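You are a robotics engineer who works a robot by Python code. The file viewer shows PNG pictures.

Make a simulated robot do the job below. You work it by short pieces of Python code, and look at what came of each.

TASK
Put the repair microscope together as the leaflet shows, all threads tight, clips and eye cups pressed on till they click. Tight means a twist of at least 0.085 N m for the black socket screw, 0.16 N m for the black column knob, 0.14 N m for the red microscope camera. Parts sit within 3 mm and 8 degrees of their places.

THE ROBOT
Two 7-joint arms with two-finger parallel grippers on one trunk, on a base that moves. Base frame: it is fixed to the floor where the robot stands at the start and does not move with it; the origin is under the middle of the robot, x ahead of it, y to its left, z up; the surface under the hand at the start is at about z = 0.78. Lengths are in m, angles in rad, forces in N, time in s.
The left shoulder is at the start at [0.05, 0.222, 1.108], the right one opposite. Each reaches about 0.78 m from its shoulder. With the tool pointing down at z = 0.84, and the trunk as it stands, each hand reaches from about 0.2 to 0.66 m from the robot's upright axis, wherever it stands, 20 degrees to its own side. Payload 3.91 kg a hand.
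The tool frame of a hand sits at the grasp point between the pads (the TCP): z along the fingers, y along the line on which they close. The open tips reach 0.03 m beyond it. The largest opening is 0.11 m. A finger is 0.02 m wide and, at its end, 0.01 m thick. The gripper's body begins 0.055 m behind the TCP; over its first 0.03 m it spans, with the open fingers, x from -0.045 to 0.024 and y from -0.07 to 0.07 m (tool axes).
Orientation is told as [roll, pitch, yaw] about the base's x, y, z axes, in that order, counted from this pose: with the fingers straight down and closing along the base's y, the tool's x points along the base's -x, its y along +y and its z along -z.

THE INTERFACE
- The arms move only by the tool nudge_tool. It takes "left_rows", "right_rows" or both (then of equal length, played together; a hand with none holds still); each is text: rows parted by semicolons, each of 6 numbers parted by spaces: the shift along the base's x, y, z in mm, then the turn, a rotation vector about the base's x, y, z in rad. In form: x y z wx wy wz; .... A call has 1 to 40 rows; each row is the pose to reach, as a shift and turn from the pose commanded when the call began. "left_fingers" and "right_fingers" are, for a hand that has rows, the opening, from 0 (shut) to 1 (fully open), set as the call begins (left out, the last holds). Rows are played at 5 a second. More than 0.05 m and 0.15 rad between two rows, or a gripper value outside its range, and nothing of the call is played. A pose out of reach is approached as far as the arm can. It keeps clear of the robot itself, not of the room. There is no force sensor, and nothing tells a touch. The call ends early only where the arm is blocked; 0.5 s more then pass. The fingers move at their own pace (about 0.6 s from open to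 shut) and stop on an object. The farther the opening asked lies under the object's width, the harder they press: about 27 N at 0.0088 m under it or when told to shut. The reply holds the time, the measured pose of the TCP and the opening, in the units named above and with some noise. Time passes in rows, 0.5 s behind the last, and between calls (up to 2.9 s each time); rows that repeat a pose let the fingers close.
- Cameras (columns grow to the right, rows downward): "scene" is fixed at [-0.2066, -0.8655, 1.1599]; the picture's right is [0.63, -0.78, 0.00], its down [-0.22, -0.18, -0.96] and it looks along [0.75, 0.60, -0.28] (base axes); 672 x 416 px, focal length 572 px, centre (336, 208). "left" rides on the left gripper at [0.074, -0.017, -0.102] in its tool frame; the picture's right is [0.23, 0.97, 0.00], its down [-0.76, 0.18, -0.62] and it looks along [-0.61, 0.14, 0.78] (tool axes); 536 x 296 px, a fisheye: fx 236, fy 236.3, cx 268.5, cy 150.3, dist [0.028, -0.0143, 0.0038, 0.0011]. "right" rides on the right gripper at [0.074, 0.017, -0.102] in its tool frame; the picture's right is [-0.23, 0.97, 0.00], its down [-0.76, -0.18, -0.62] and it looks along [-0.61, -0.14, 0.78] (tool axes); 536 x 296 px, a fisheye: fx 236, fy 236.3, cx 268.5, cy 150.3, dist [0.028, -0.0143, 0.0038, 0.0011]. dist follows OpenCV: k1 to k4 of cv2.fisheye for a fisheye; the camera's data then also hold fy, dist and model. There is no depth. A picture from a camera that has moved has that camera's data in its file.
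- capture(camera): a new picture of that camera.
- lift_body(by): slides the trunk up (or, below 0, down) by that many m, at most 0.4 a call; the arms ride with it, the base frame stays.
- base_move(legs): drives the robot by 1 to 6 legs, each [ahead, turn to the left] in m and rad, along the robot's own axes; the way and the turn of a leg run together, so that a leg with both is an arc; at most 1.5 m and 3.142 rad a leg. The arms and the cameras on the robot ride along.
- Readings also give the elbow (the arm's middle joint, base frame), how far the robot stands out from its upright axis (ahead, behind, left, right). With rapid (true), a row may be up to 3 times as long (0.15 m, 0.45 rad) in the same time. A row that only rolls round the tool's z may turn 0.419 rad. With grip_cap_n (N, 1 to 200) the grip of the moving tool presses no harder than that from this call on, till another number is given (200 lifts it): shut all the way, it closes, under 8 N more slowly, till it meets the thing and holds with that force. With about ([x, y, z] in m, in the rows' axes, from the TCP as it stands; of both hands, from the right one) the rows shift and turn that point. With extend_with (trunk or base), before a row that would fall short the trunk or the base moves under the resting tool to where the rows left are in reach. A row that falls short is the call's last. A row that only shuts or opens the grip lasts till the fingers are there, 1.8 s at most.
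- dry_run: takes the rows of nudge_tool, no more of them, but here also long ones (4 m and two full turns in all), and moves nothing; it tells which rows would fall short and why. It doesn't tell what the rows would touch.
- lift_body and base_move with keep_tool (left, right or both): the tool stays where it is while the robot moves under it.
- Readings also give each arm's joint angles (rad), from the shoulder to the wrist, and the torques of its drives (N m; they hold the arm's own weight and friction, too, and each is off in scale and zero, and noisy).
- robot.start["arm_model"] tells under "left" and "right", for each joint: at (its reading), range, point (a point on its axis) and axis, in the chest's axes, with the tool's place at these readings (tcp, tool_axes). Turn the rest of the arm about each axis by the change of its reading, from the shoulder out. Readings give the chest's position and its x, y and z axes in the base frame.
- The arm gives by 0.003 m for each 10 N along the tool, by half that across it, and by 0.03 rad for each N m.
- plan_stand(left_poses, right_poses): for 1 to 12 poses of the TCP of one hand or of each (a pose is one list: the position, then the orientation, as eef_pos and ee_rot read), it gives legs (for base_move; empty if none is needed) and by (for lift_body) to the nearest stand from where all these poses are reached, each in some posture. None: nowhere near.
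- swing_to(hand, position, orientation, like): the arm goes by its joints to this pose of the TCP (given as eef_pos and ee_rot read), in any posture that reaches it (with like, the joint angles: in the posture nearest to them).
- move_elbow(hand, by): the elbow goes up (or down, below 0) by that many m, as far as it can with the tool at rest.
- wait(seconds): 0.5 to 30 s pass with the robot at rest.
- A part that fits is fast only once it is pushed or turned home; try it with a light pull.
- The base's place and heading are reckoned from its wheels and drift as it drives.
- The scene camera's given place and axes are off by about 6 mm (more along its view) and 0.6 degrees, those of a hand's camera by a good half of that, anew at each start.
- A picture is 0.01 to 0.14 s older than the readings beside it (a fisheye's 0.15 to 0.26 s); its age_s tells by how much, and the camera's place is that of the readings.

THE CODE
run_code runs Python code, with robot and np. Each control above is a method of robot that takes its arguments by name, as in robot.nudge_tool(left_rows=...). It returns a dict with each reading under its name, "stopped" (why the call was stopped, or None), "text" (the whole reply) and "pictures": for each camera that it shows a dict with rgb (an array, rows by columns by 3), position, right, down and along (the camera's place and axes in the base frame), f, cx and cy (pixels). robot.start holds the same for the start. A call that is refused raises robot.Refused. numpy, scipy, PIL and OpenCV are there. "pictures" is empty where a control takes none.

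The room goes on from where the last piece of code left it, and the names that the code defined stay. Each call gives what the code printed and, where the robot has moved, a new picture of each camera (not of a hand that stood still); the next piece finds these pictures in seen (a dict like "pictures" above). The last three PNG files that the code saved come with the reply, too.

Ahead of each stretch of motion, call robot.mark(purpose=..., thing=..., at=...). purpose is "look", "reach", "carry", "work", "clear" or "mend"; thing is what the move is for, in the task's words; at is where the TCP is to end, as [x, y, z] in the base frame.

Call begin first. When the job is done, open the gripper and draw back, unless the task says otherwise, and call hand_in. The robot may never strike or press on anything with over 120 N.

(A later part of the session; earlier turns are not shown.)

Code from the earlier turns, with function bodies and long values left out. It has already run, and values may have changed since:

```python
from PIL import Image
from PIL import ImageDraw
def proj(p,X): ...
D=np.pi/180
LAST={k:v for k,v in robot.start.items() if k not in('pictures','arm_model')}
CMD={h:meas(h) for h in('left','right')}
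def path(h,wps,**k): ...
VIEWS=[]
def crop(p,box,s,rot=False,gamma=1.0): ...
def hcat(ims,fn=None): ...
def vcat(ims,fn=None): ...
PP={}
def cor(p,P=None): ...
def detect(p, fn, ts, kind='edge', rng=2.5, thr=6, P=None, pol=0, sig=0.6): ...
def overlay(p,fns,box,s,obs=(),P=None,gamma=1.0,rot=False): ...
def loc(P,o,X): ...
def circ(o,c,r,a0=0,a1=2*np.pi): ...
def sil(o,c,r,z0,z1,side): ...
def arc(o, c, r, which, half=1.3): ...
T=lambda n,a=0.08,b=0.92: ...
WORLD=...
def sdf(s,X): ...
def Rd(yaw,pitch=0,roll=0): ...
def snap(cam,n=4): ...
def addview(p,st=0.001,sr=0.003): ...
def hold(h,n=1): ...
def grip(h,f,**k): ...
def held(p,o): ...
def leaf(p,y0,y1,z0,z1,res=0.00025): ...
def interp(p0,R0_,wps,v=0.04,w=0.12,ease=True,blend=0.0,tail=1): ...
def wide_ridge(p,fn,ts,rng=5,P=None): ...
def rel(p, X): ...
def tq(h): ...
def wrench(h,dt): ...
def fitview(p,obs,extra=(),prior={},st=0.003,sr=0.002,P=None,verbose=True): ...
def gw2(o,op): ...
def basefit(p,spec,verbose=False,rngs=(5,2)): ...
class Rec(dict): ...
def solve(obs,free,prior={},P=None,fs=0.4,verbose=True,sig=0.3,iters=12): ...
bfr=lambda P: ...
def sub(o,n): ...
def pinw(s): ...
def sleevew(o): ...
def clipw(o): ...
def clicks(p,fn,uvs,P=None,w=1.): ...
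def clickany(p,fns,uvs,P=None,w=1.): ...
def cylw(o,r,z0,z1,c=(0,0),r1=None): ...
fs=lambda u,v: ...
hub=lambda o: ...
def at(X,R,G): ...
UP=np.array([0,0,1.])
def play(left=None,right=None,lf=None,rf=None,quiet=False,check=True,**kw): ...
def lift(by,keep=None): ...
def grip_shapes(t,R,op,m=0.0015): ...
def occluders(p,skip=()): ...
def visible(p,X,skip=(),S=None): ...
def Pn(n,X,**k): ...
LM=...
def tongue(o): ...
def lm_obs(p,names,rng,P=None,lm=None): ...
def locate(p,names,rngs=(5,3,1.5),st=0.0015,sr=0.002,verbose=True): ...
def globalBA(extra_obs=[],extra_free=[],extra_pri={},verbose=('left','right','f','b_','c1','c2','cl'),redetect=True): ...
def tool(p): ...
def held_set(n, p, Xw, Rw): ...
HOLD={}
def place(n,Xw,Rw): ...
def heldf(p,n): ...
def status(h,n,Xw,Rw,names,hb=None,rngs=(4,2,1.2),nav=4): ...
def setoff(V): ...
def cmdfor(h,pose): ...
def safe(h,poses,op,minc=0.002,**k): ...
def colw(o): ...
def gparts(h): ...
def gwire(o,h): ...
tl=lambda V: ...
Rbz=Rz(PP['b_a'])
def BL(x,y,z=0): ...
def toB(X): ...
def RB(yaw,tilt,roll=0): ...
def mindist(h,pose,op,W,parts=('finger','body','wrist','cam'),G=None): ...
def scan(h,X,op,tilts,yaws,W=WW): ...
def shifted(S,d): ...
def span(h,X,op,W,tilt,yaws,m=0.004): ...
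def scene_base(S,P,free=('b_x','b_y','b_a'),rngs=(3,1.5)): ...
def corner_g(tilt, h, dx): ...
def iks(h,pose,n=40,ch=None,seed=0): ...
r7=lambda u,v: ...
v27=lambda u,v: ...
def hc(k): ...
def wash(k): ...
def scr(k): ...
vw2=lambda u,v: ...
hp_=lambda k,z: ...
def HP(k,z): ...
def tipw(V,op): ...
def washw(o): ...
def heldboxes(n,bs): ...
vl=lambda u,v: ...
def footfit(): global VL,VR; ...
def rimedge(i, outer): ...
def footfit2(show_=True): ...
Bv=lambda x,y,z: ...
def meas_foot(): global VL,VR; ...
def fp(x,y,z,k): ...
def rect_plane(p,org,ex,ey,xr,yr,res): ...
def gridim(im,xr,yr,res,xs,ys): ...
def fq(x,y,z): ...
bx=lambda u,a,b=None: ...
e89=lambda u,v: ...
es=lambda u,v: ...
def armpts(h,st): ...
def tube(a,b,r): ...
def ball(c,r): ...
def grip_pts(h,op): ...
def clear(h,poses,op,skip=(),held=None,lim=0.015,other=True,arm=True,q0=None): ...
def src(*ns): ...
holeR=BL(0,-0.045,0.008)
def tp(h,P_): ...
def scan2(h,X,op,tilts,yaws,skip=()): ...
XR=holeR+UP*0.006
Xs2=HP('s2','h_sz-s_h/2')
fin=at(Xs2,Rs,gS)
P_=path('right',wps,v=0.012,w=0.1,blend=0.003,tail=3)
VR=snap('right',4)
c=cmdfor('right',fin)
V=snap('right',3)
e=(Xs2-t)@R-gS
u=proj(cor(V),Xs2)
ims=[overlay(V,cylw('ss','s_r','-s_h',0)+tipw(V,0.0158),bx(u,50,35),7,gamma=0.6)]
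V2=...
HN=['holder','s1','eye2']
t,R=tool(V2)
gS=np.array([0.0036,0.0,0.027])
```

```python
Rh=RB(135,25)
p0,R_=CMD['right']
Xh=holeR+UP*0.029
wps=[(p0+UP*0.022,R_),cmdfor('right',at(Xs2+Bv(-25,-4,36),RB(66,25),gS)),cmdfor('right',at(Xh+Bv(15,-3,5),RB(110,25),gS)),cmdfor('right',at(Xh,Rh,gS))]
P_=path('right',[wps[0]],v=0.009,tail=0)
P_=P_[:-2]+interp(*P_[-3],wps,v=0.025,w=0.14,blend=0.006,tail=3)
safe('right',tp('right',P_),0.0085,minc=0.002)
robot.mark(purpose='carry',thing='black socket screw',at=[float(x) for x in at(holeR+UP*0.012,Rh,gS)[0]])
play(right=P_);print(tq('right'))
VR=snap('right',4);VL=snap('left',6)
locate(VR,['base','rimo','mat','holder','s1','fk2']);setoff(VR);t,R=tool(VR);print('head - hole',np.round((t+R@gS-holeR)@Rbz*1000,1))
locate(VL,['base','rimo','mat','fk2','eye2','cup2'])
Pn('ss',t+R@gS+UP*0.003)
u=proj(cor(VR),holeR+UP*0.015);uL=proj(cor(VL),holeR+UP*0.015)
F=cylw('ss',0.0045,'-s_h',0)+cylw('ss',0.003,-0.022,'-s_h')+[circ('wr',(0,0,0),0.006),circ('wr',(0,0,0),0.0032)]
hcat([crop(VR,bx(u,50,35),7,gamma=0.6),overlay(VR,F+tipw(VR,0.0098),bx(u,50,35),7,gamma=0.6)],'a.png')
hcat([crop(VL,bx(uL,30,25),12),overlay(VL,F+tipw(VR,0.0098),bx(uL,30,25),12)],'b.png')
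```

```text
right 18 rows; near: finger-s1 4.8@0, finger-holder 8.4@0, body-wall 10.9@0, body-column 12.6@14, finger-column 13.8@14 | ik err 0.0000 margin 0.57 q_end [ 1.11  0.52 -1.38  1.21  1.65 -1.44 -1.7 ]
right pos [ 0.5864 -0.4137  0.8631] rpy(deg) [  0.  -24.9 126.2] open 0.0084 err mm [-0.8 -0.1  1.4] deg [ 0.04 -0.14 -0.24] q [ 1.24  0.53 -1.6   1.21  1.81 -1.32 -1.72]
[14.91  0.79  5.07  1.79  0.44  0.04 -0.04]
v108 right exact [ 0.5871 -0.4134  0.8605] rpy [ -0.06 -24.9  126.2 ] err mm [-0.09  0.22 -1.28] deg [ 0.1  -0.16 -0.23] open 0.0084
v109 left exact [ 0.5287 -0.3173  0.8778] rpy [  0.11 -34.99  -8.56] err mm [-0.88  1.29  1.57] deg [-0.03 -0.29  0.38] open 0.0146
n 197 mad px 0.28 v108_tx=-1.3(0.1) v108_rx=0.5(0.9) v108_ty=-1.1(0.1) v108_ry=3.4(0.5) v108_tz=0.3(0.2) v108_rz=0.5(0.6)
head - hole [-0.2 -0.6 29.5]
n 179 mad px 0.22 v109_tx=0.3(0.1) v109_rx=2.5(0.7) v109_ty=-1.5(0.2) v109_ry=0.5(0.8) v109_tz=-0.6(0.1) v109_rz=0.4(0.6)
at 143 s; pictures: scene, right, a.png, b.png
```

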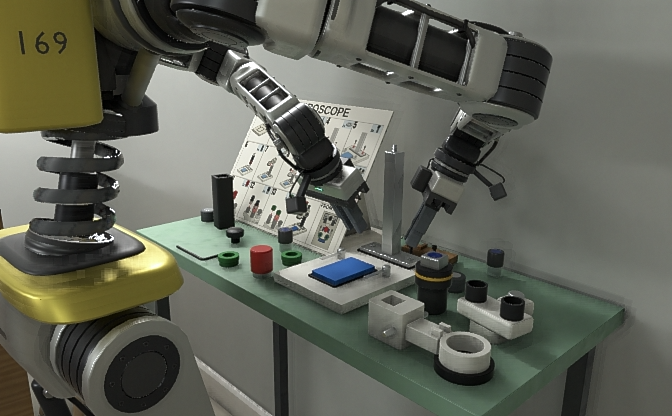

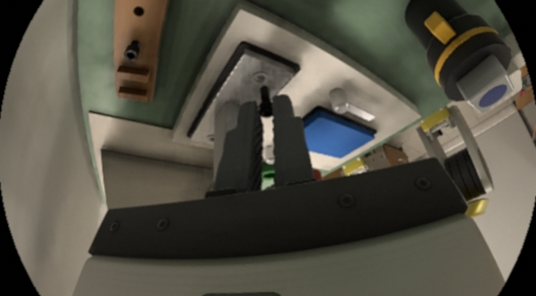

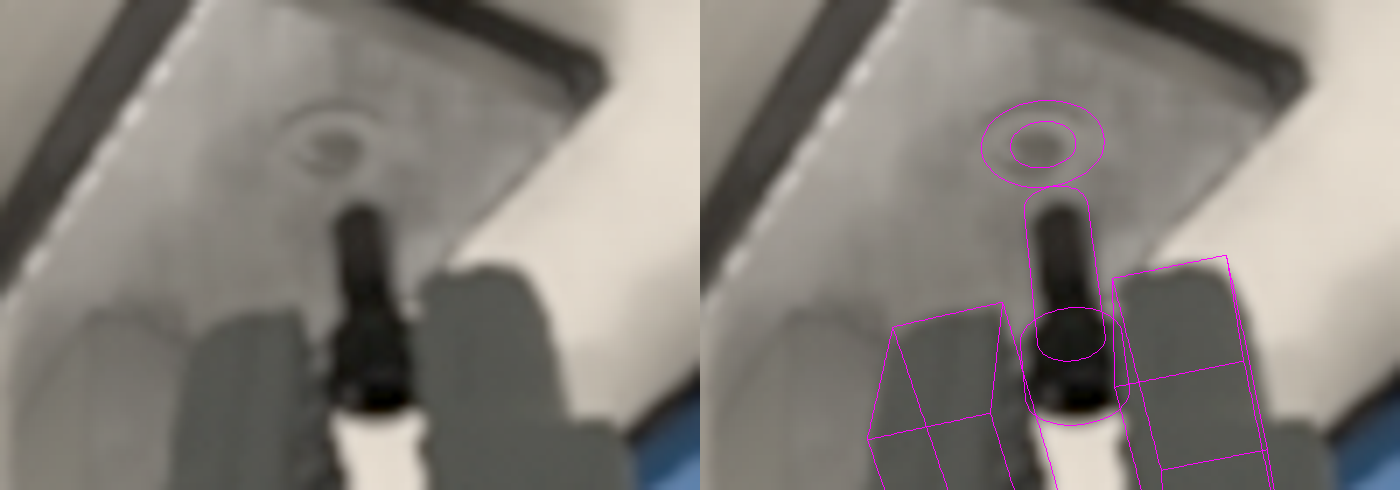

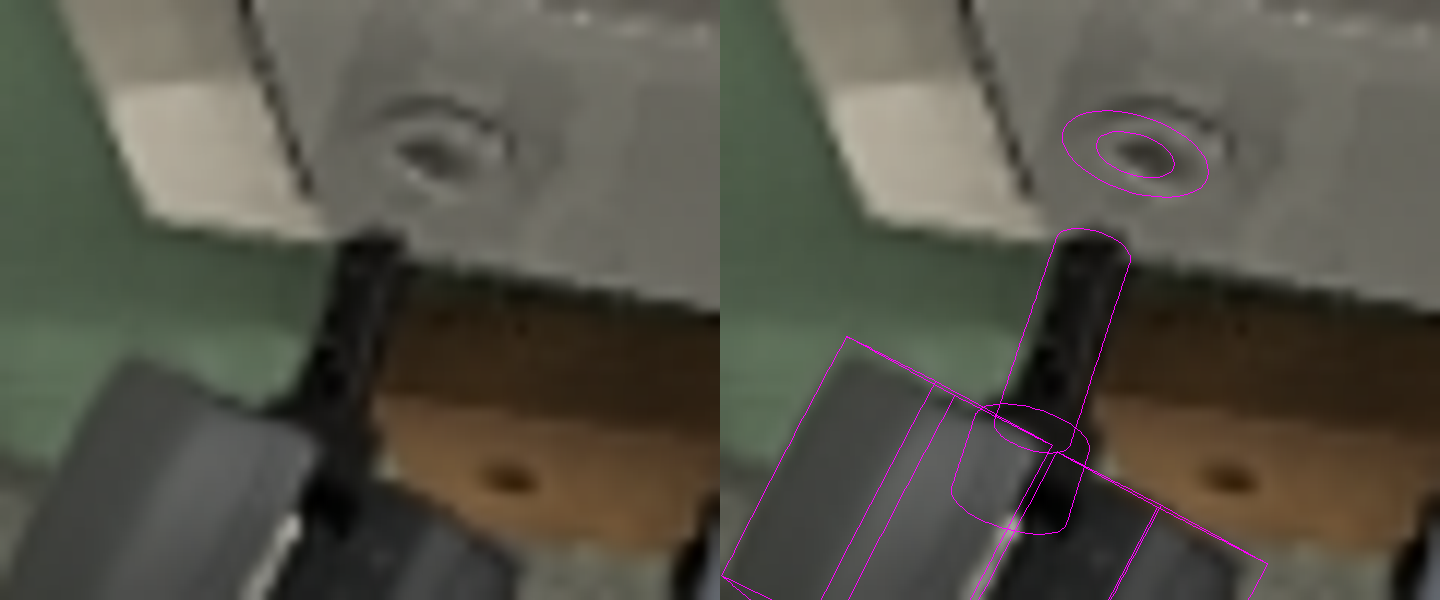

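```python
PP.update(s_k=0.0025,s_r=0.00425,s_h=0.005,s_L=0.021,ss_rx=0.,ss_ry=0.,wr_rx=0.,wr_ry=0.)
def shank_obs(V,z0=-0.0195,z1=-0.009,tip=True,rng=2):
    O=[detect(V,sil('ss',(0,0,0),'s_k',z0,z1,s),T(8),'edge',rng,5) for s in(1,-1)]
    if tip:O.append(detect(V,arc('ss',(0,0,'-s_L'),'s_k','near',0.8),T(5),'edge',rng,5))
    return O
for it in range(2):
    O=shank_obs(VR)+shank_obs(VL)
    solve(O,['ss_x','ss_y','ss_rx','ss_ry','s_k','s_L'],{'ss_rx':(0,0.03),'ss_ry':(0,0.03)})
tip=loc(PP,'ss',[0,0,-PP['s_L']]);print('tip - hole',np.round((tip-holeR)@Rbz*1000,2),'head',np.round((loc(PP,'ss',[0,0,-0.003])-holeR)@Rbz*1000,2),np.round(np.array([PP['ss_rx'],PP['ss_ry'],0])@Rbz/D,1))
F=cylw('ss','s_r','-s_h',0)+cylw('ss','s_k','-s_L','-s_h')+[circ('wr',(0,0,0),0.006),circ('wr',(0,0,0),0.0028)]
PP['wr_x'],PP['wr_y']=(holeR+Bv(0,1.0,0))[:2]
u=proj(cor(VR),holeR+UP*0.01);uL=proj(cor(VL),holeR+UP*0.01)
hcat([overlay(VR,F,bx(u,18,22),18,obs=O,gamma=0.6),overlay(VL,F,bx(uL,18,22),18,obs=O)],'a.png')
```

```text
n 42 mad px 0.19 ss_x=579.8(0.3) ss_y=-406.4(0.3) ss_rx=-14.6(20.9) ss_ry=6.1(17.7) s_k=2.7(0.0) s_L=21.4(0.1)
n 41 mad px 0.15 ss_x=579.9(0.3) ss_y=-406.4(0.3) ss_rx=-10.6(20.4) ss_ry=11.5(18.0) s_k=2.8(0.0) s_L=21.4(0.1)
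tip - hole [-1.41  0.41 11.14] head [-1.23  0.64 29.53] [-0.7  0.6  0. ]
at 143 s; pictures: a.png
```

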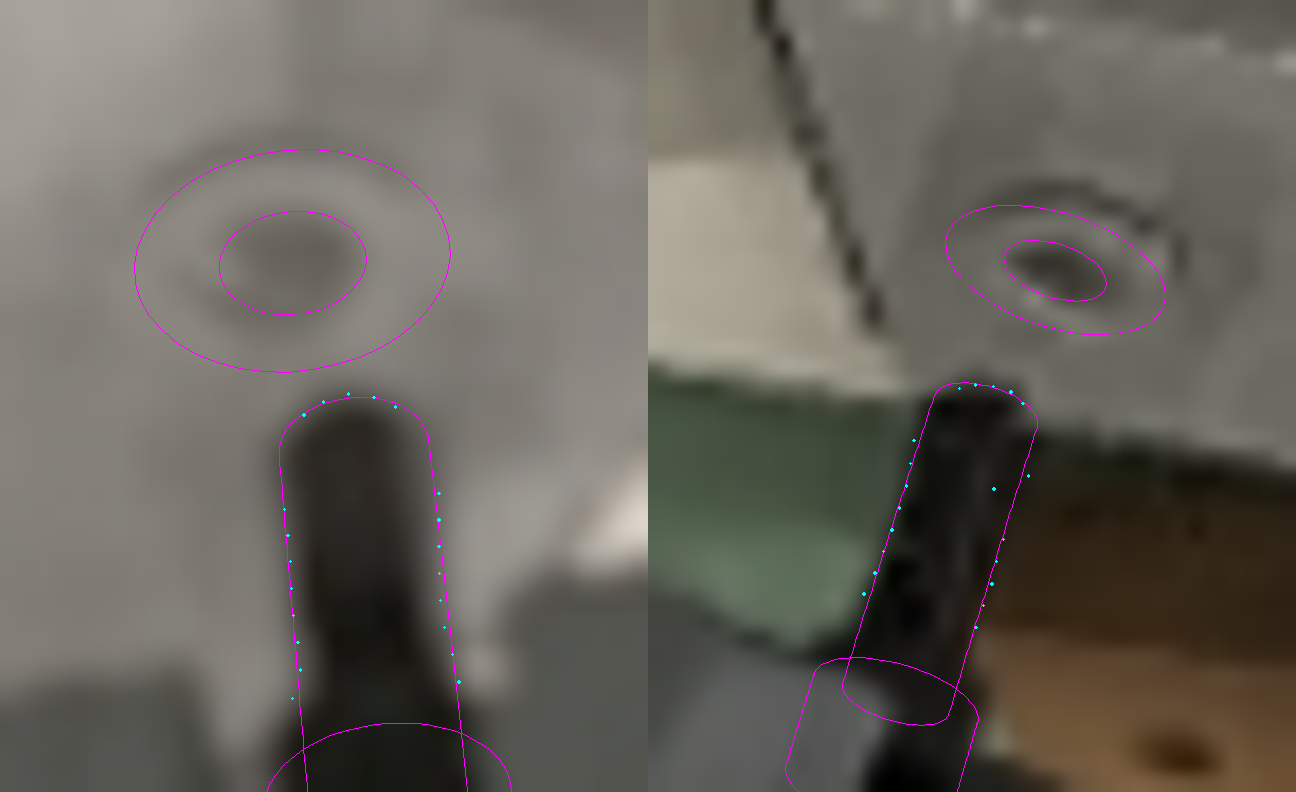

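```python
def meas_screw(hole,z0=-0.0195,z1=-0.010,nv=5,rnames=['base','rimo','mat','holder','s1','fk2'],lnames=['base','rimo','mat','fk2','eye2','cup2'],tip=True,png='a.png',wash='wr',h='right'):
    global VR,VL
    VR=snap('right',nv);VL=snap('left',nv)
    locate(VR,rnames,verbose=False);locate(VL,lnames,verbose=False);V=VR if h=='right' else VL;t,R=tool(V)
    X=t+R@gS2+UP*0.003;Pn('ss',X);print('head by hand - hole',np.round((X-UP*0.003-hole)@Rbz*1000,2),'true-cmd',np.round((t-CMD[h][0])*1000,2))
    for it in range(2):
        O=shank_obs(VR,z0,z1,tip)+shank_obs(VL,z0,z1,tip)
        solve(O,['ss_x','ss_y','ss_z','ss_rx','ss_ry'],{'ss_rx':(0,0.02),'ss_ry':(0,0.02),'ss_z':(X[2],0.0005)},verbose=it==1)
    tp_=loc(PP,'ss',[0,0,-PP['s_L']]);print('tip - hole',np.round((tp_-hole)@Rbz*1000,2),'head',np.round((loc(PP,'ss',[0,0,-0.003])-hole)@Rbz*1000,2),'tilt',np.round(np.array([PP['ss_rx'],PP['ss_ry'],0])@Rbz/D,1),'tq',tq(h))
    F=cylw('ss','s_r','-s_h',0)+cylw('ss','s_k','-s_L','-s_h')+[circ(wash,(0,0,0),0.0062),circ(wash,(0,0,0),0.0032)]
    u=proj(cor(VR),hole+UP*0.008);uL=proj(cor(VL),hole+UP*0.008)
    vcat([hcat([crop(VR,bx(u,20,16),15,gamma=0.6),crop(VL,bx(uL,20,16),15)]),hcat([overlay(VR,F,bx(u,20,16),15,obs=O,gamma=0.6),overlay(VL,F,bx(uL,20,16),15,obs=O)])],png)
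    return tp_
t,R=tool(VR);gS2=(loc(PP,'ss',[0,0,-0.003])-t)@R;print(gS2)
PP.update(s_r=0.005,s_h=0.006)
def step(h,d,v=0.004,tail=3,**k):
    p0,R_=CMD[h];return play(**{h:path(h,[(p0+Bv(*d),R_)],v=v,tail=tail)},**k)
step('right',(1.3,0.3,-7.8))
tip=meas_screw(holeR)
```

```text
[ 0.0021 -0.0002  0.0277]
right pos [ 0.5881 -0.4151  0.8542] rpy(deg) [  0.  -24.8 126.5] open 0.0084 err mm [-0.4 -1.6  0.3] deg [-0.   -0.17  0.05] q [ 1.25  0.52 -1.64  1.18  1.84 -1.3  -1.74]
v110 right exact [ 0.5887 -0.4146  0.8532] rpy [ -0.   -24.8  126.61] err mm [ 0.16 -1.09 -0.79] deg [-0.01 -0.18  0.2 ] open 0.0084
v111 left exact [ 0.5287 -0.3172  0.8778] rpy [  0.11 -35.    -8.55] err mm [-0.87  1.4   1.59] deg [-0.03 -0.29  0.39] open 0.0146
head by hand - hole [-0.06  0.72 22.04] true-cmd [-1.79 -0.95 -0.4 ]
n 39 mad px 0.20 ss_x=580.9(0.3) ss_y=-406.7(0.3) ss_z=830.3(0.2) ss_rx=5.4(17.0) ss_ry=2.0(15.1)
tip - hole [-0.2   0.66  3.43] head [-0.15  0.57 21.81] tilt [0.3 0.2 0. ] tq [14.98  1.35  5.12  1.5   0.44 -0.03 -0.08]
at 145 s; pictures: scene, right, a.png
```

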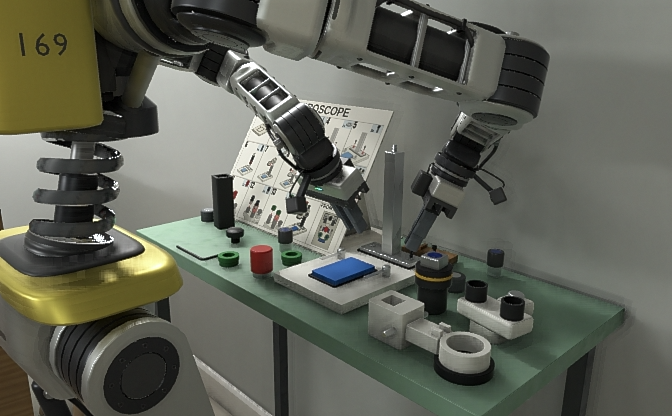

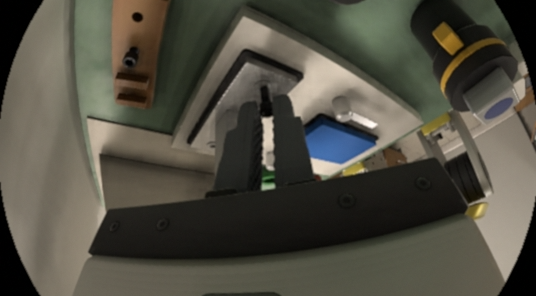

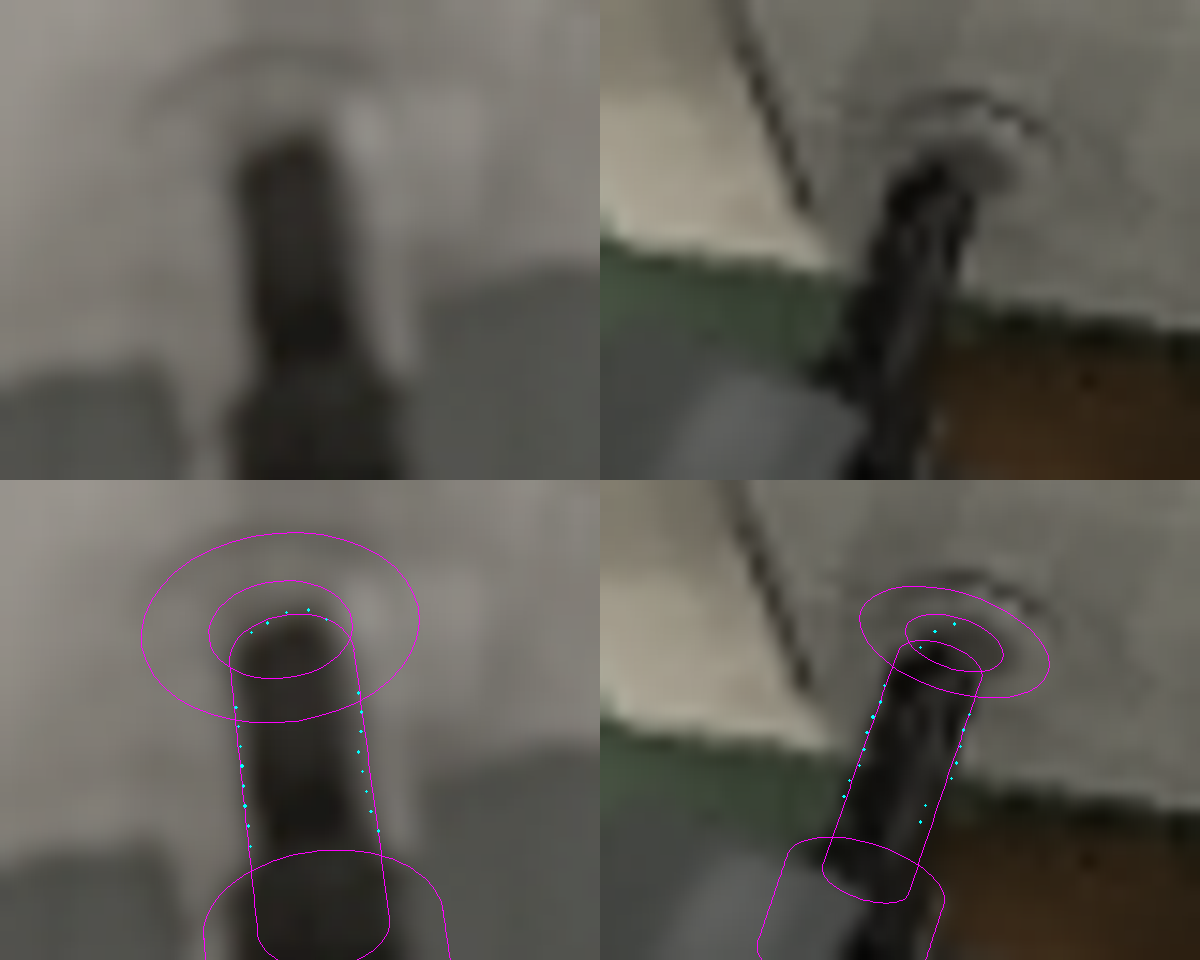

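```python
tq0=tq('right')
step('right',(0.1,0.1,-4.6),v=0.0025)
tip=meas_screw(holeR,z0=-0.016,z1=-0.009,tip=False);print(wrench('right',tq('right')-tq0))
```

```text
right pos [ 0.5905 -0.413   0.8527] rpy(deg) [  0.1 -25.2 126.6] open 0.0084 err mm [1.9 0.4 3.4] deg [0.24 0.07 0.24] q [ 1.24  0.51 -1.64  1.17  1.84 -1.31 -1.75]
v112 right exact [ 0.5888 -0.413   0.8516] rpy [ -0.19 -25.14 126.63] err mm [0.17 0.38 2.21] deg [ 0.37 -0.12  0.15] open 0.0084
v113 left exact [ 0.5282 -0.3171  0.8778] rpy [  0.1  -35.03  -8.55] err mm [-1.35  1.47  1.64] deg [-0.04 -0.32  0.38] open 0.0146
head by hand - hole [ 0.68  1.08 20.5 ] true-cmd [-1.08 -0.87  2.63]
n 28 mad px 0.35 ss_x=581.6(0.2) ss_y=-406.8(0.3) ss_z=829.0(0.5) ss_rx=-5.1(18.3) ss_ry=10.7(17.2)
tip - hole [0.35 0.39 2.12] head [ 0.53  0.51 20.5 ] tilt [-0.4  0.6  0. ] tq [11.91  0.96  3.14  0.71 -0.29  0.5  -0.07]
[-2.  -0.9  9.1]
at 146 s; pictures: scene, a.png
```

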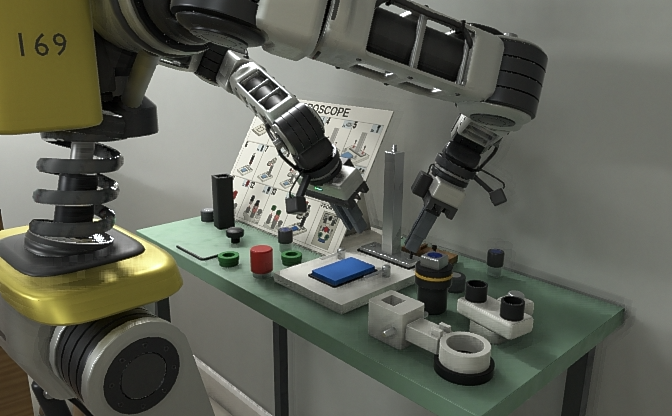

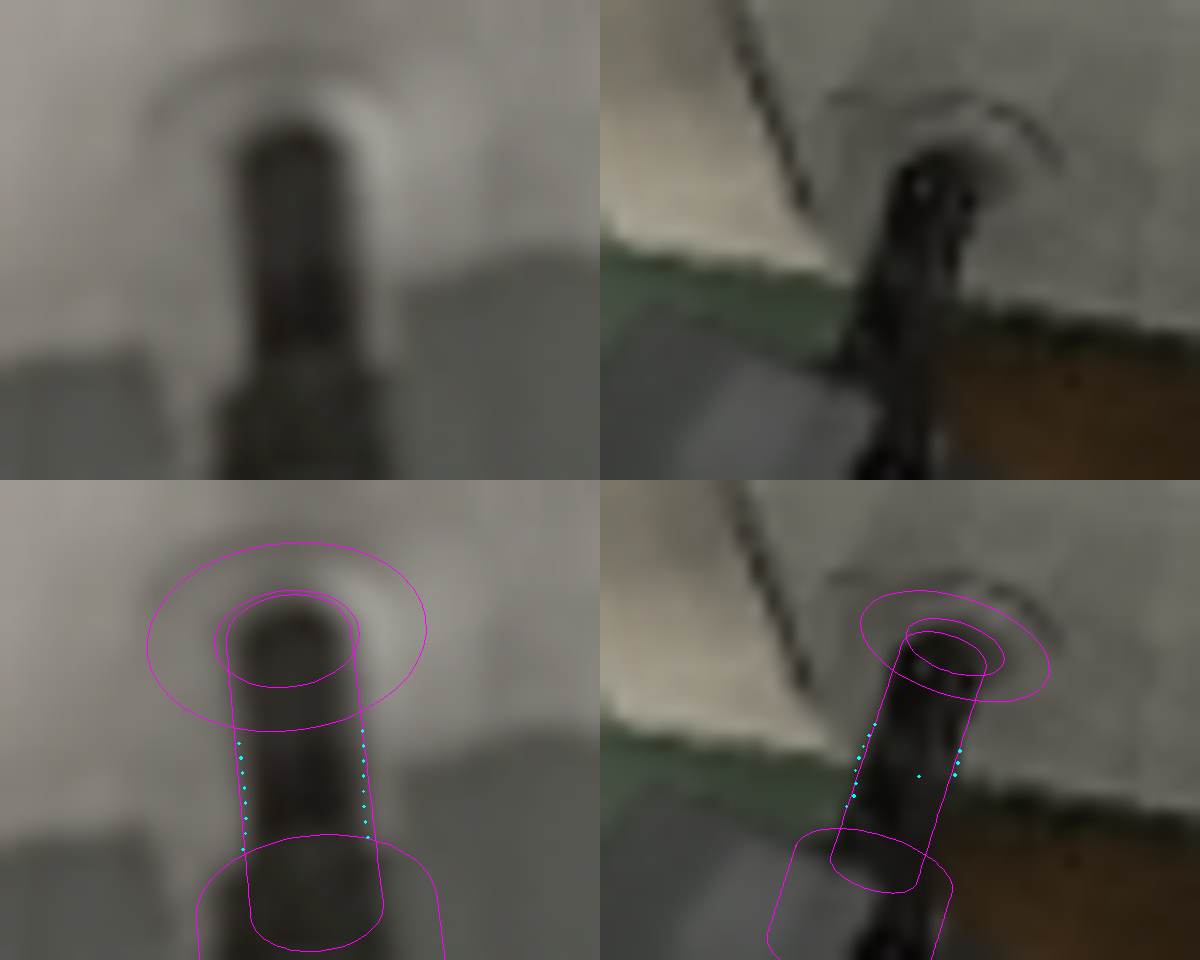

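```python
VD={v['name']:v for v in VIEWS if 'name' in v}
ims=[];ims2=[]
for n in('v102','v105','v106','v108','v103','v109'):
    V=VD[n];u=proj(cor(V),holeR+UP*0.001)
    a=crop(V,bx(u,14,12),16);arr=np.array(a).astype(float);lo,hi=np.percentile(arr,[0.5,99.5]);a=Image.fromarray(np.clip((arr-lo)/(hi-lo)*255,0,255).astype(np.uint8))
    d=ImageDraw.Draw(a);q=cor(V);b0=np.array(bx(u,14,12)[:2])
    for f in[circ('wr',(0,0,0),0.0062),circ('wr',(0,0,0),0.0032),arc('wr',(0,0,-0.0016),0.0062,'near',1.5)]:
        for p_ in (proj(q,f(PP,np.linspace(0,1,24),q))-b0)*16:d.ellipse([p_[0]-1.5,p_[1]-1.5,p_[0]+1.5,p_[1]+1.5],fill=(255,0,255))
    ims.append(a);print(n,np.round(toB(q['position']),3))
vcat([hcat(ims[:3]),hcat(ims[3:])],'a.png')
```

```text
v102 [ 0.069 -0.168  0.105]
v105 [ 0.015 -0.143  0.099]
v106 [ 0.015 -0.143  0.091]
v108 [ 0.067 -0.139  0.125]
v103 [-0.189  0.019  0.121]
v109 [-0.188  0.019  0.121]
at 146 s; pictures: a.png
```

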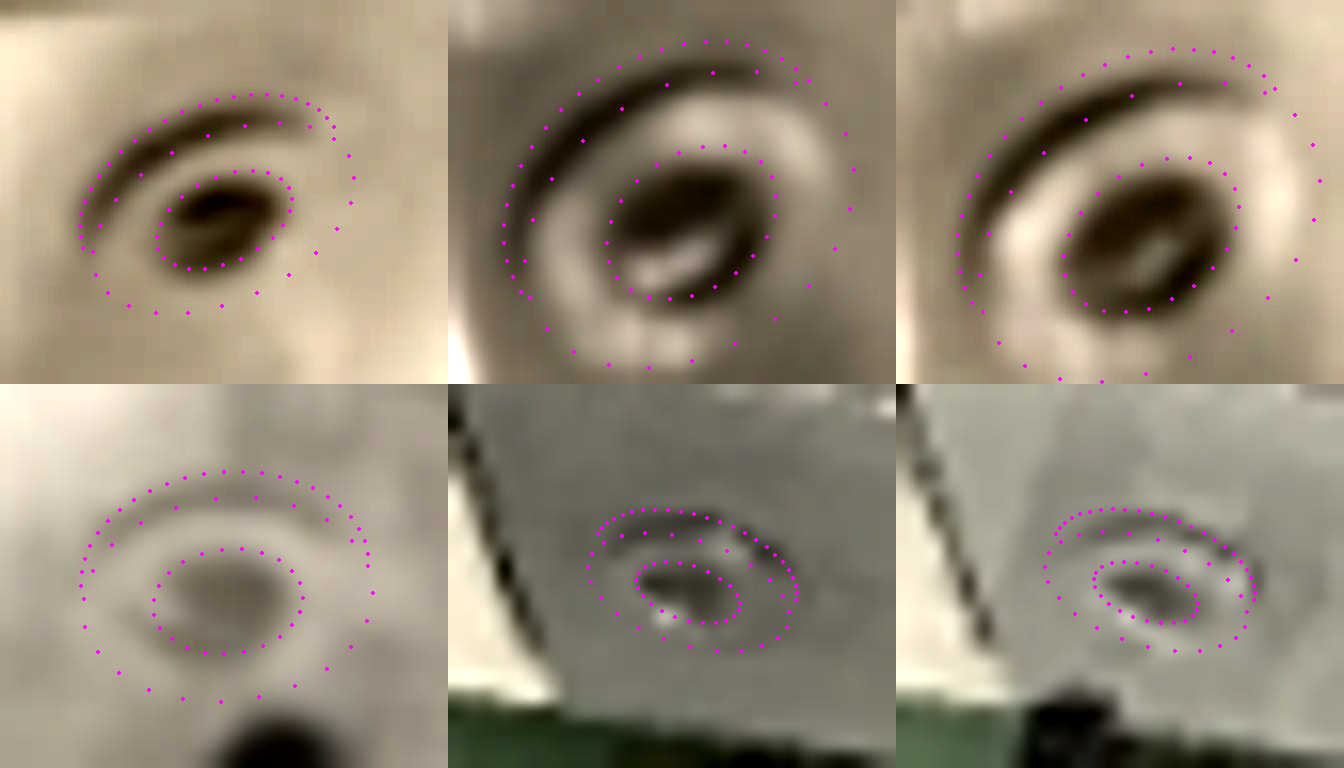

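```python
PP['wr_x'],PP['wr_y']=(holeR+Bv(0,1.5,0))[:2]
p0,R_=CMD['right']
ps=[p0+Bv(*d) for d in[(0,0,2),(0,0.3,3.8),(0,1.0,3.8),(0,1.0,3.6),(0,1.0,2.4),(0,1.0,1.3),(0,1.0,0.5),(0,1.0,0.5),(0,1.0,0.5)]]
play(right=[(p,R_) for p in ps])
tip=meas_screw(holeR,z0=-0.016,z1=-0.009,tip=False);print(wrench('right',tq('right')-tq0))
```

```text
right pos [ 0.5898 -0.4119  0.8495] rpy(deg) [  0.  -24.8 126.6] open 0.0084 err mm [ 1.   0.5 -0.3] deg [-0.   -0.17  0.22] q [ 1.24  0.51 -1.64  1.17  1.83 -1.3  -1.74]
v114 right exact [ 0.588  -0.4122  0.8486] rpy [  0.04 -24.87 126.63] err mm [-0.75  0.23 -1.27] deg [ 0.03 -0.11  0.24] open 0.0084
v115 left exact [ 0.5287 -0.3173  0.8778] rpy [  0.11 -34.99  -8.55] err mm [-0.88  1.3   1.57] deg [-0.03 -0.29  0.39] open 0.0146
head by hand - hole [ 0.06  2.37 17.81] true-cmd [-1.69 -0.41 -0.53]
n 31 mad px 0.19 ss_x=581.1(0.2) ss_y=-405.3(0.3) ss_z=826.3(0.5) ss_rx=-10.8(18.1) ss_ry=13.4(17.0)
tip - hole [-0.35  1.72 -0.57] head [-0.14  1.96 17.81] tilt [-0.7  0.7  0. ] tq [14.82  0.8   5.14  1.68  0.48  0.02 -0.06]
[-0.  -0.7  0.4]
at 148 s; pictures: scene, a.png
```

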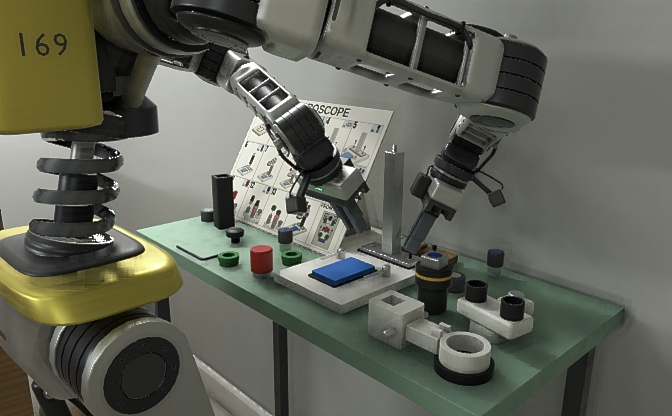

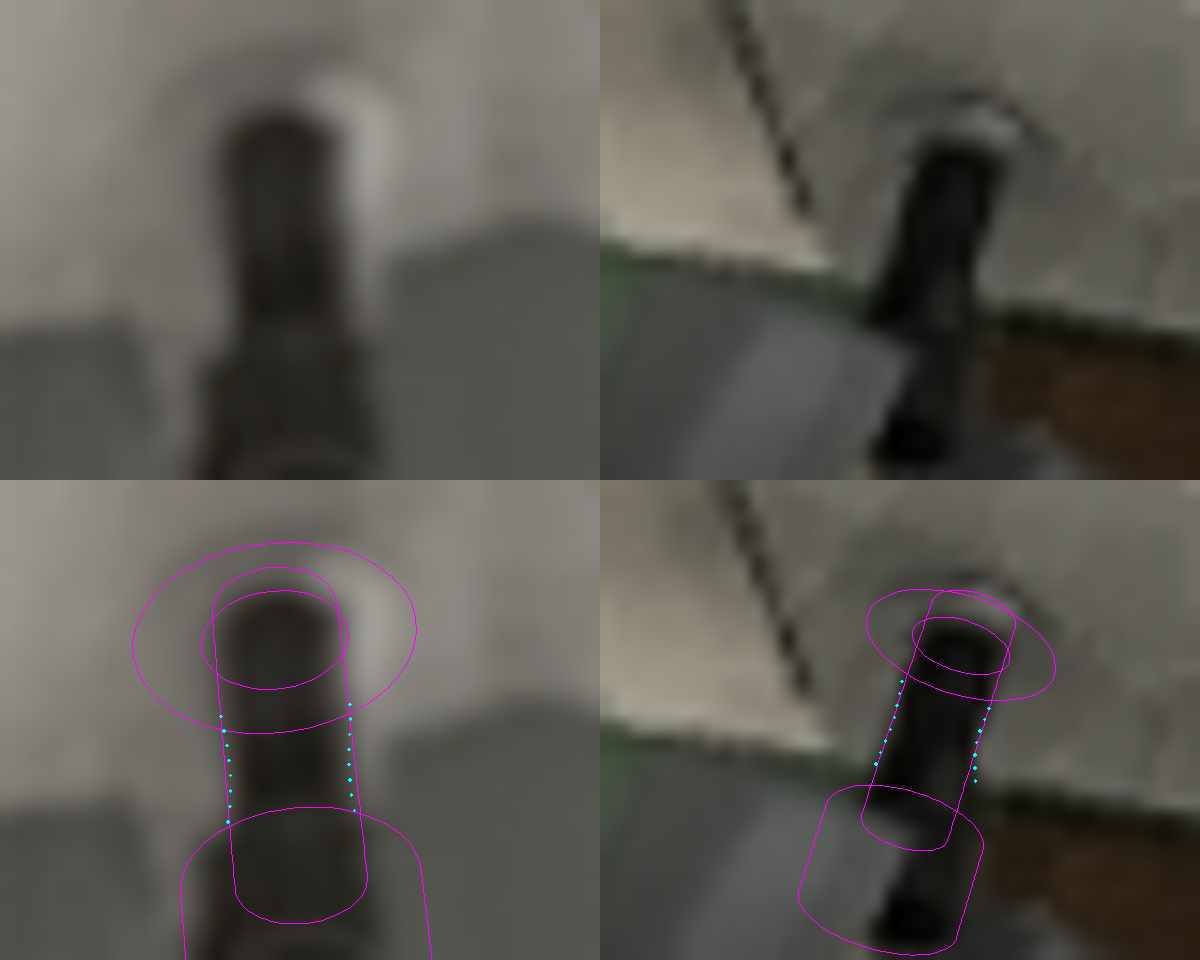

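```python
p0,R_=CMD['right']
ps=[p0+Bv(*d) for d in[(0.05,-0.7,0),(0.1,-1.3,-0.2),(0.1,-1.3,-1.0),(0.1,-1.3,-2),(0.1,-1.3,-3),(0.1,-1.3,-3),(0.1,-1.3,-3)]]
play(right=[(p,R_) for p in ps])
tip=meas_screw(holeR,z0=-0.014,z1=-0.009,tip=False);print(wrench('right',tq('right')-tq0))
```

```text
right pos [ 0.5882 -0.4132  0.8464] rpy(deg) [  0.  -24.8 126.6] open 0.0084 err mm [-0.5  0.5 -0.4] deg [-0.   -0.17  0.22] q [ 1.23  0.51 -1.63  1.17  1.83 -1.3  -1.75]
v116 right exact [ 0.5888 -0.4142  0.8467] rpy [  0.01 -24.91 126.63] err mm [ 0.15 -0.51 -0.19] deg [ 0.07 -0.1   0.23] open 0.0084
v117 left exact [ 0.5287 -0.3173  0.8778] rpy [  0.11 -34.99  -8.56] err mm [-0.87  1.29  1.58] deg [-0.03 -0.29  0.38] open 0.0146
head by hand - hole [ 0.16  0.79 14.33] true-cmd [-1.75 -0.71 -1.01]
n 32 mad px 0.23 ss_x=581.1(0.2) ss_y=-407.0(0.2) ss_z=822.8(0.5) ss_rx=-9.0(18.7) ss_ry=9.3(18.3)
tip - hole [-0.11  0.1  -4.05] head [ 0.03  0.29 14.33] tilt [-0.6  0.5  0. ] tq [14.78  0.81  4.92  1.57  0.45 -0.01 -0.07]
[ 0.1 -0.5  0.7]
at 150 s; pictures: scene, right, a.png
```

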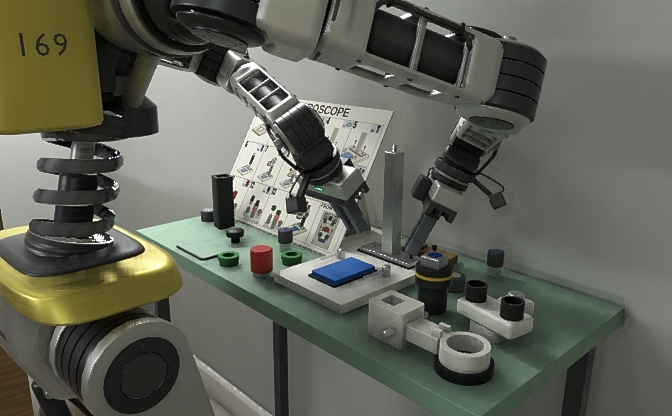

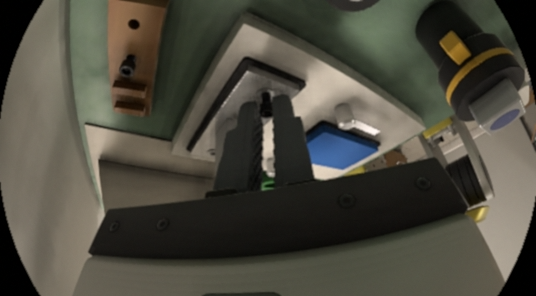

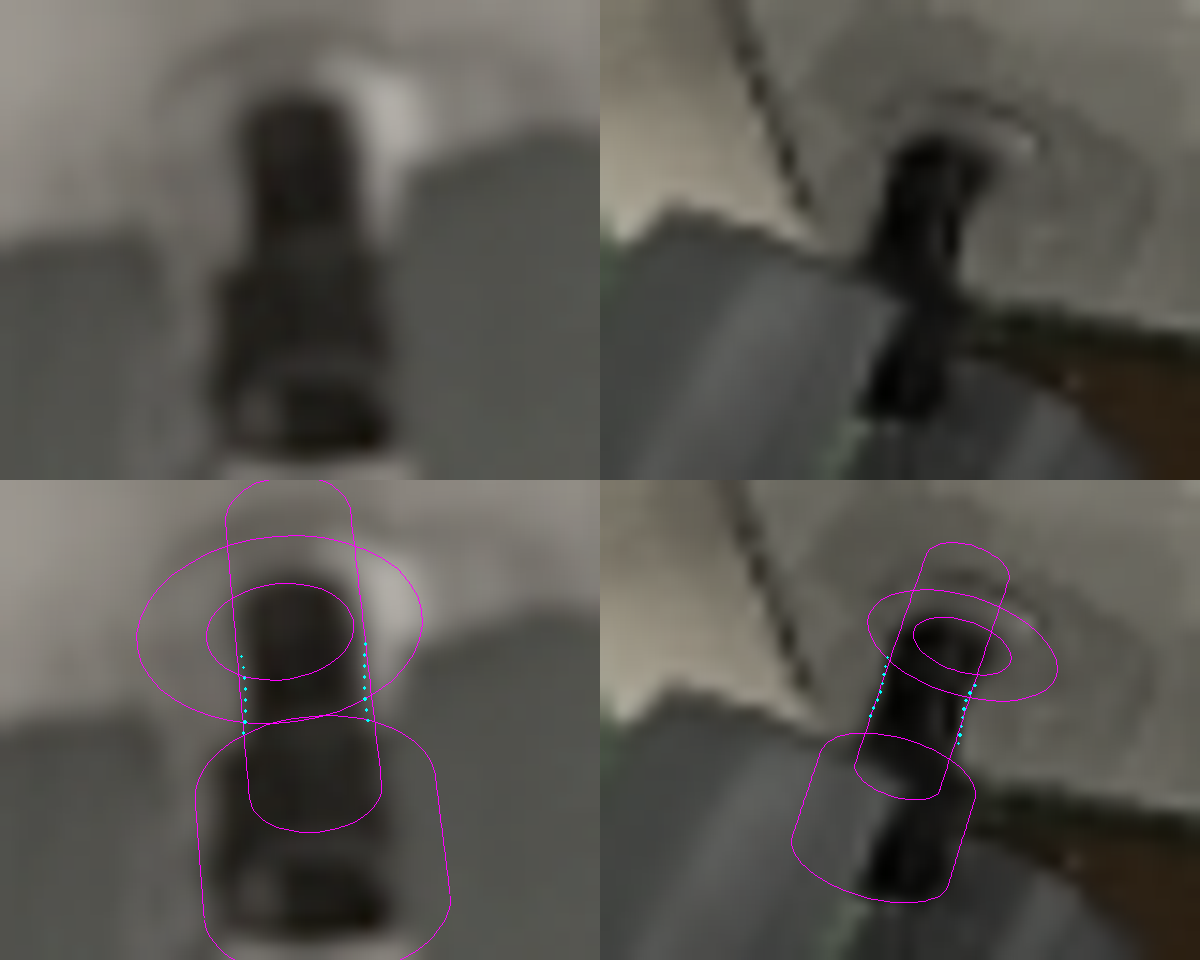

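```python
PP.update(s_r=0.00425,s_h=0.0053)
step('right',(0,0,-5.3),v=0.0025)
tip=meas_screw(holeR,z0=-0.009,z1=-0.0075,tip=False);print(wrench('right',tq('right')-tq0))
```

```text
right pos [ 0.5885 -0.4141  0.8414] rpy(deg) [  0.2 -24.8 126.5] open 0.0084 err mm [-0.2 -0.4 -0.1] deg [-0.13 -0.01  0.14] q [ 1.22  0.5  -1.64  1.15  1.83 -1.3  -1.76]
v118 right exact [ 0.5887 -0.4127  0.841 ] rpy [  0.13 -24.84 126.69] err mm [ 0.03  0.97 -0.55] deg [-0.05 -0.06  0.34] open 0.0084
v119 left exact [ 0.5287 -0.3173  0.8778] rpy [  0.11 -34.99  -8.56] err mm [-0.87  1.29  1.58] deg [-0.03 -0.29  0.38] open 0.0146
head by hand - hole [-0.46  0.36  9.8 ] true-cmd [-2.34 -0.99 -0.25]
n 31 mad px 0.25 ss_x=581.3(0.2) ss_y=-408.4(0.2) ss_z=818.3(0.5) ss_rx=1.5(19.9) ss_ry=-0.0(19.8)
tip - hole [ 0.51 -1.08 -8.59] head [ 0.51 -1.11  9.8 ] tilt [0.1 0.  0. ] tq [14.72  1.02  5.24  1.87  0.52  0.2  -0.09]
[-0.6 -1.3  0.8]
at 151 s; pictures: scene, right, a.png
```

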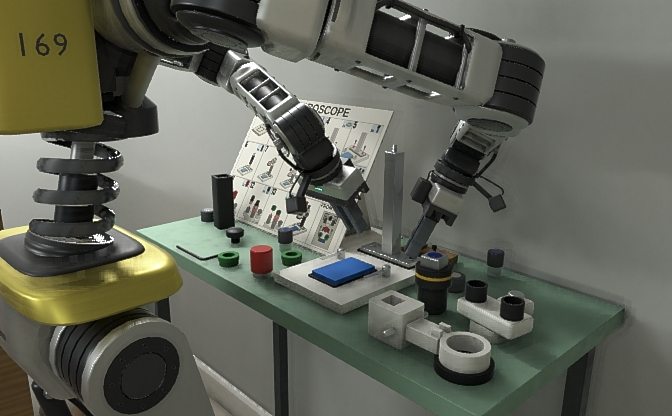

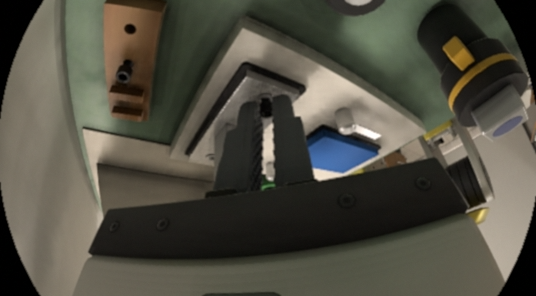

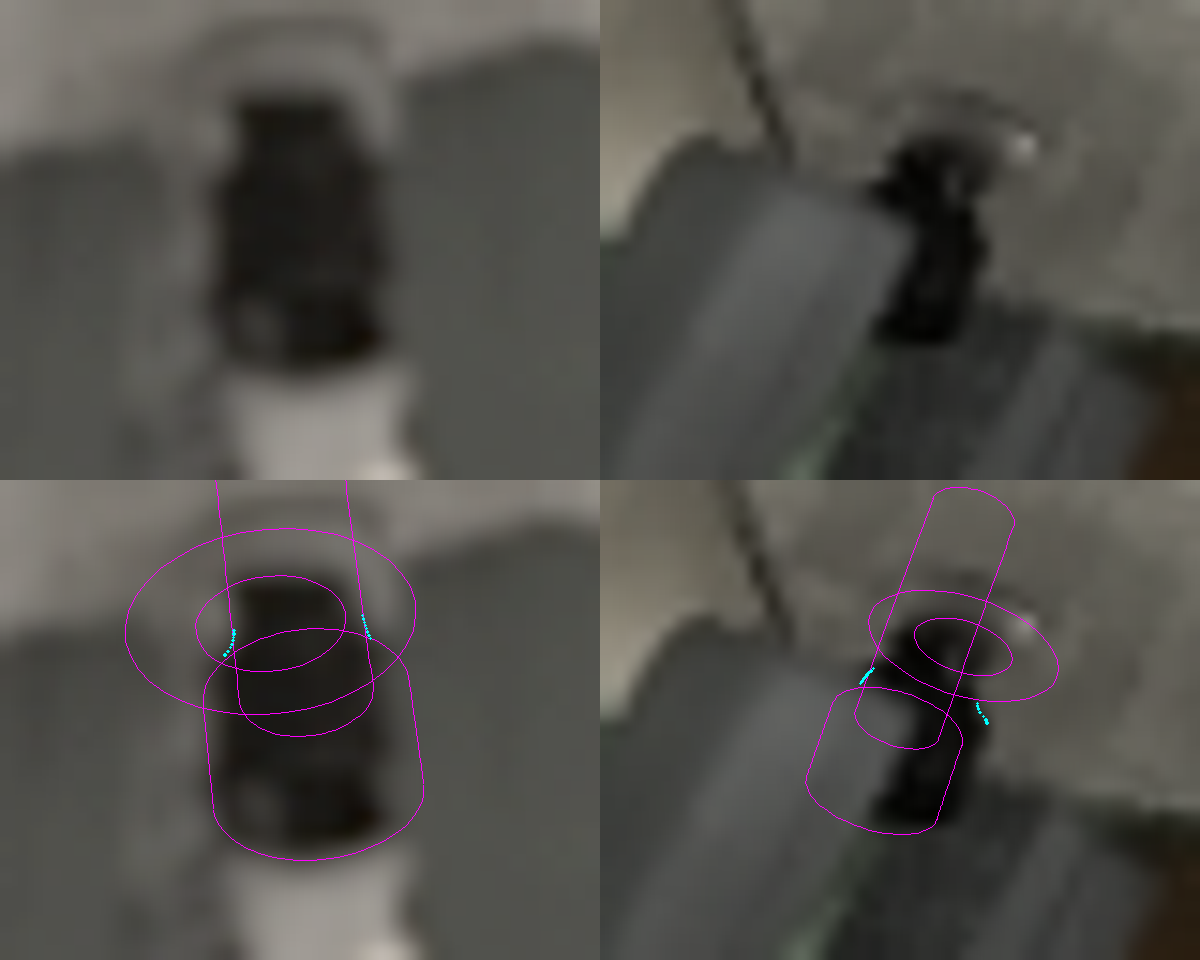

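```python
def look_screw(hole,h='right',nv=4,png='a.png',rnames=['base','rimo','mat','holder','s1','fk2'],lnames=['base','rimo','mat','fk2','eye2','cup2'],zs=None,both=True):
    global VR,VL
    VR=snap('right',nv);locate(VR,rnames,verbose=False)
    if both or h=='left':VL=snap('left',nv);locate(VL,lnames,verbose=False)
    V=VR if h=='right' else VL;t,R=tool(V)
    X=t+R@gS2;print('grip point - hole',np.round((X-hole)@Rbz*1000,2),'true-cmd',np.round((t-CMD[h][0])@Rbz*1000,2),'tq',tq(h))
    Pn('ss',[hole[0]+0.0000,hole[1]+0.0003,(X[2]+0.003) if zs is None else hole[2]+zs],rx=0,ry=0)
    F=cylw('ss','s_r','-s_h',0)+[circ('ss',(0,0,0),'s_r')]
    Vs=[VR,VL] if both else [V];us=[proj(cor(v),hole+UP*0.006) for v in Vs]
    vcat([hcat([crop(v,bx(u,20,16),15,gamma=0.6) for v,u in zip(Vs,us)]),hcat([overlay(v,F,bx(u,20,16),15,gamma=0.6) for v,u in zip(Vs,us)])],png)
    return X
step('right',(0.2,0,-2.8),v=0.002)
look_screw(holeR);print(wrench('right',tq('right')-tq0))
```

```text
right pos [ 0.5886 -0.4142  0.8413] rpy(deg) [  0.3 -25.  126.6] open 0.0084 err mm [-0.3 -0.5  2.6] deg [-0.02  0.14  0.28] q [ 1.22  0.49 -1.63  1.14  1.83 -1.3  -1.77]
v120 right exact [ 0.5889 -0.4142  0.8415] rpy [  0.27 -25.05 126.63] err mm [-0.01 -0.51  2.7 ] deg [0.04 0.17 0.33] open 0.0084
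v121 left exact [ 0.5292 -0.3167  0.8786] rpy [  0.   -34.87  -8.54] err mm [-0.37  1.83  2.4 ] deg [-0.1  -0.16  0.33] open 0.0146
grip point - hole [-0.45  0.38  9.74] true-cmd [-2.25 -1.3   2.46] tq [13.24  0.05  4.3   1.17  0.02  1.16 -0.08]
[-4.5 -3.3  8.1]
at 153 s; pictures: scene, a.png
```

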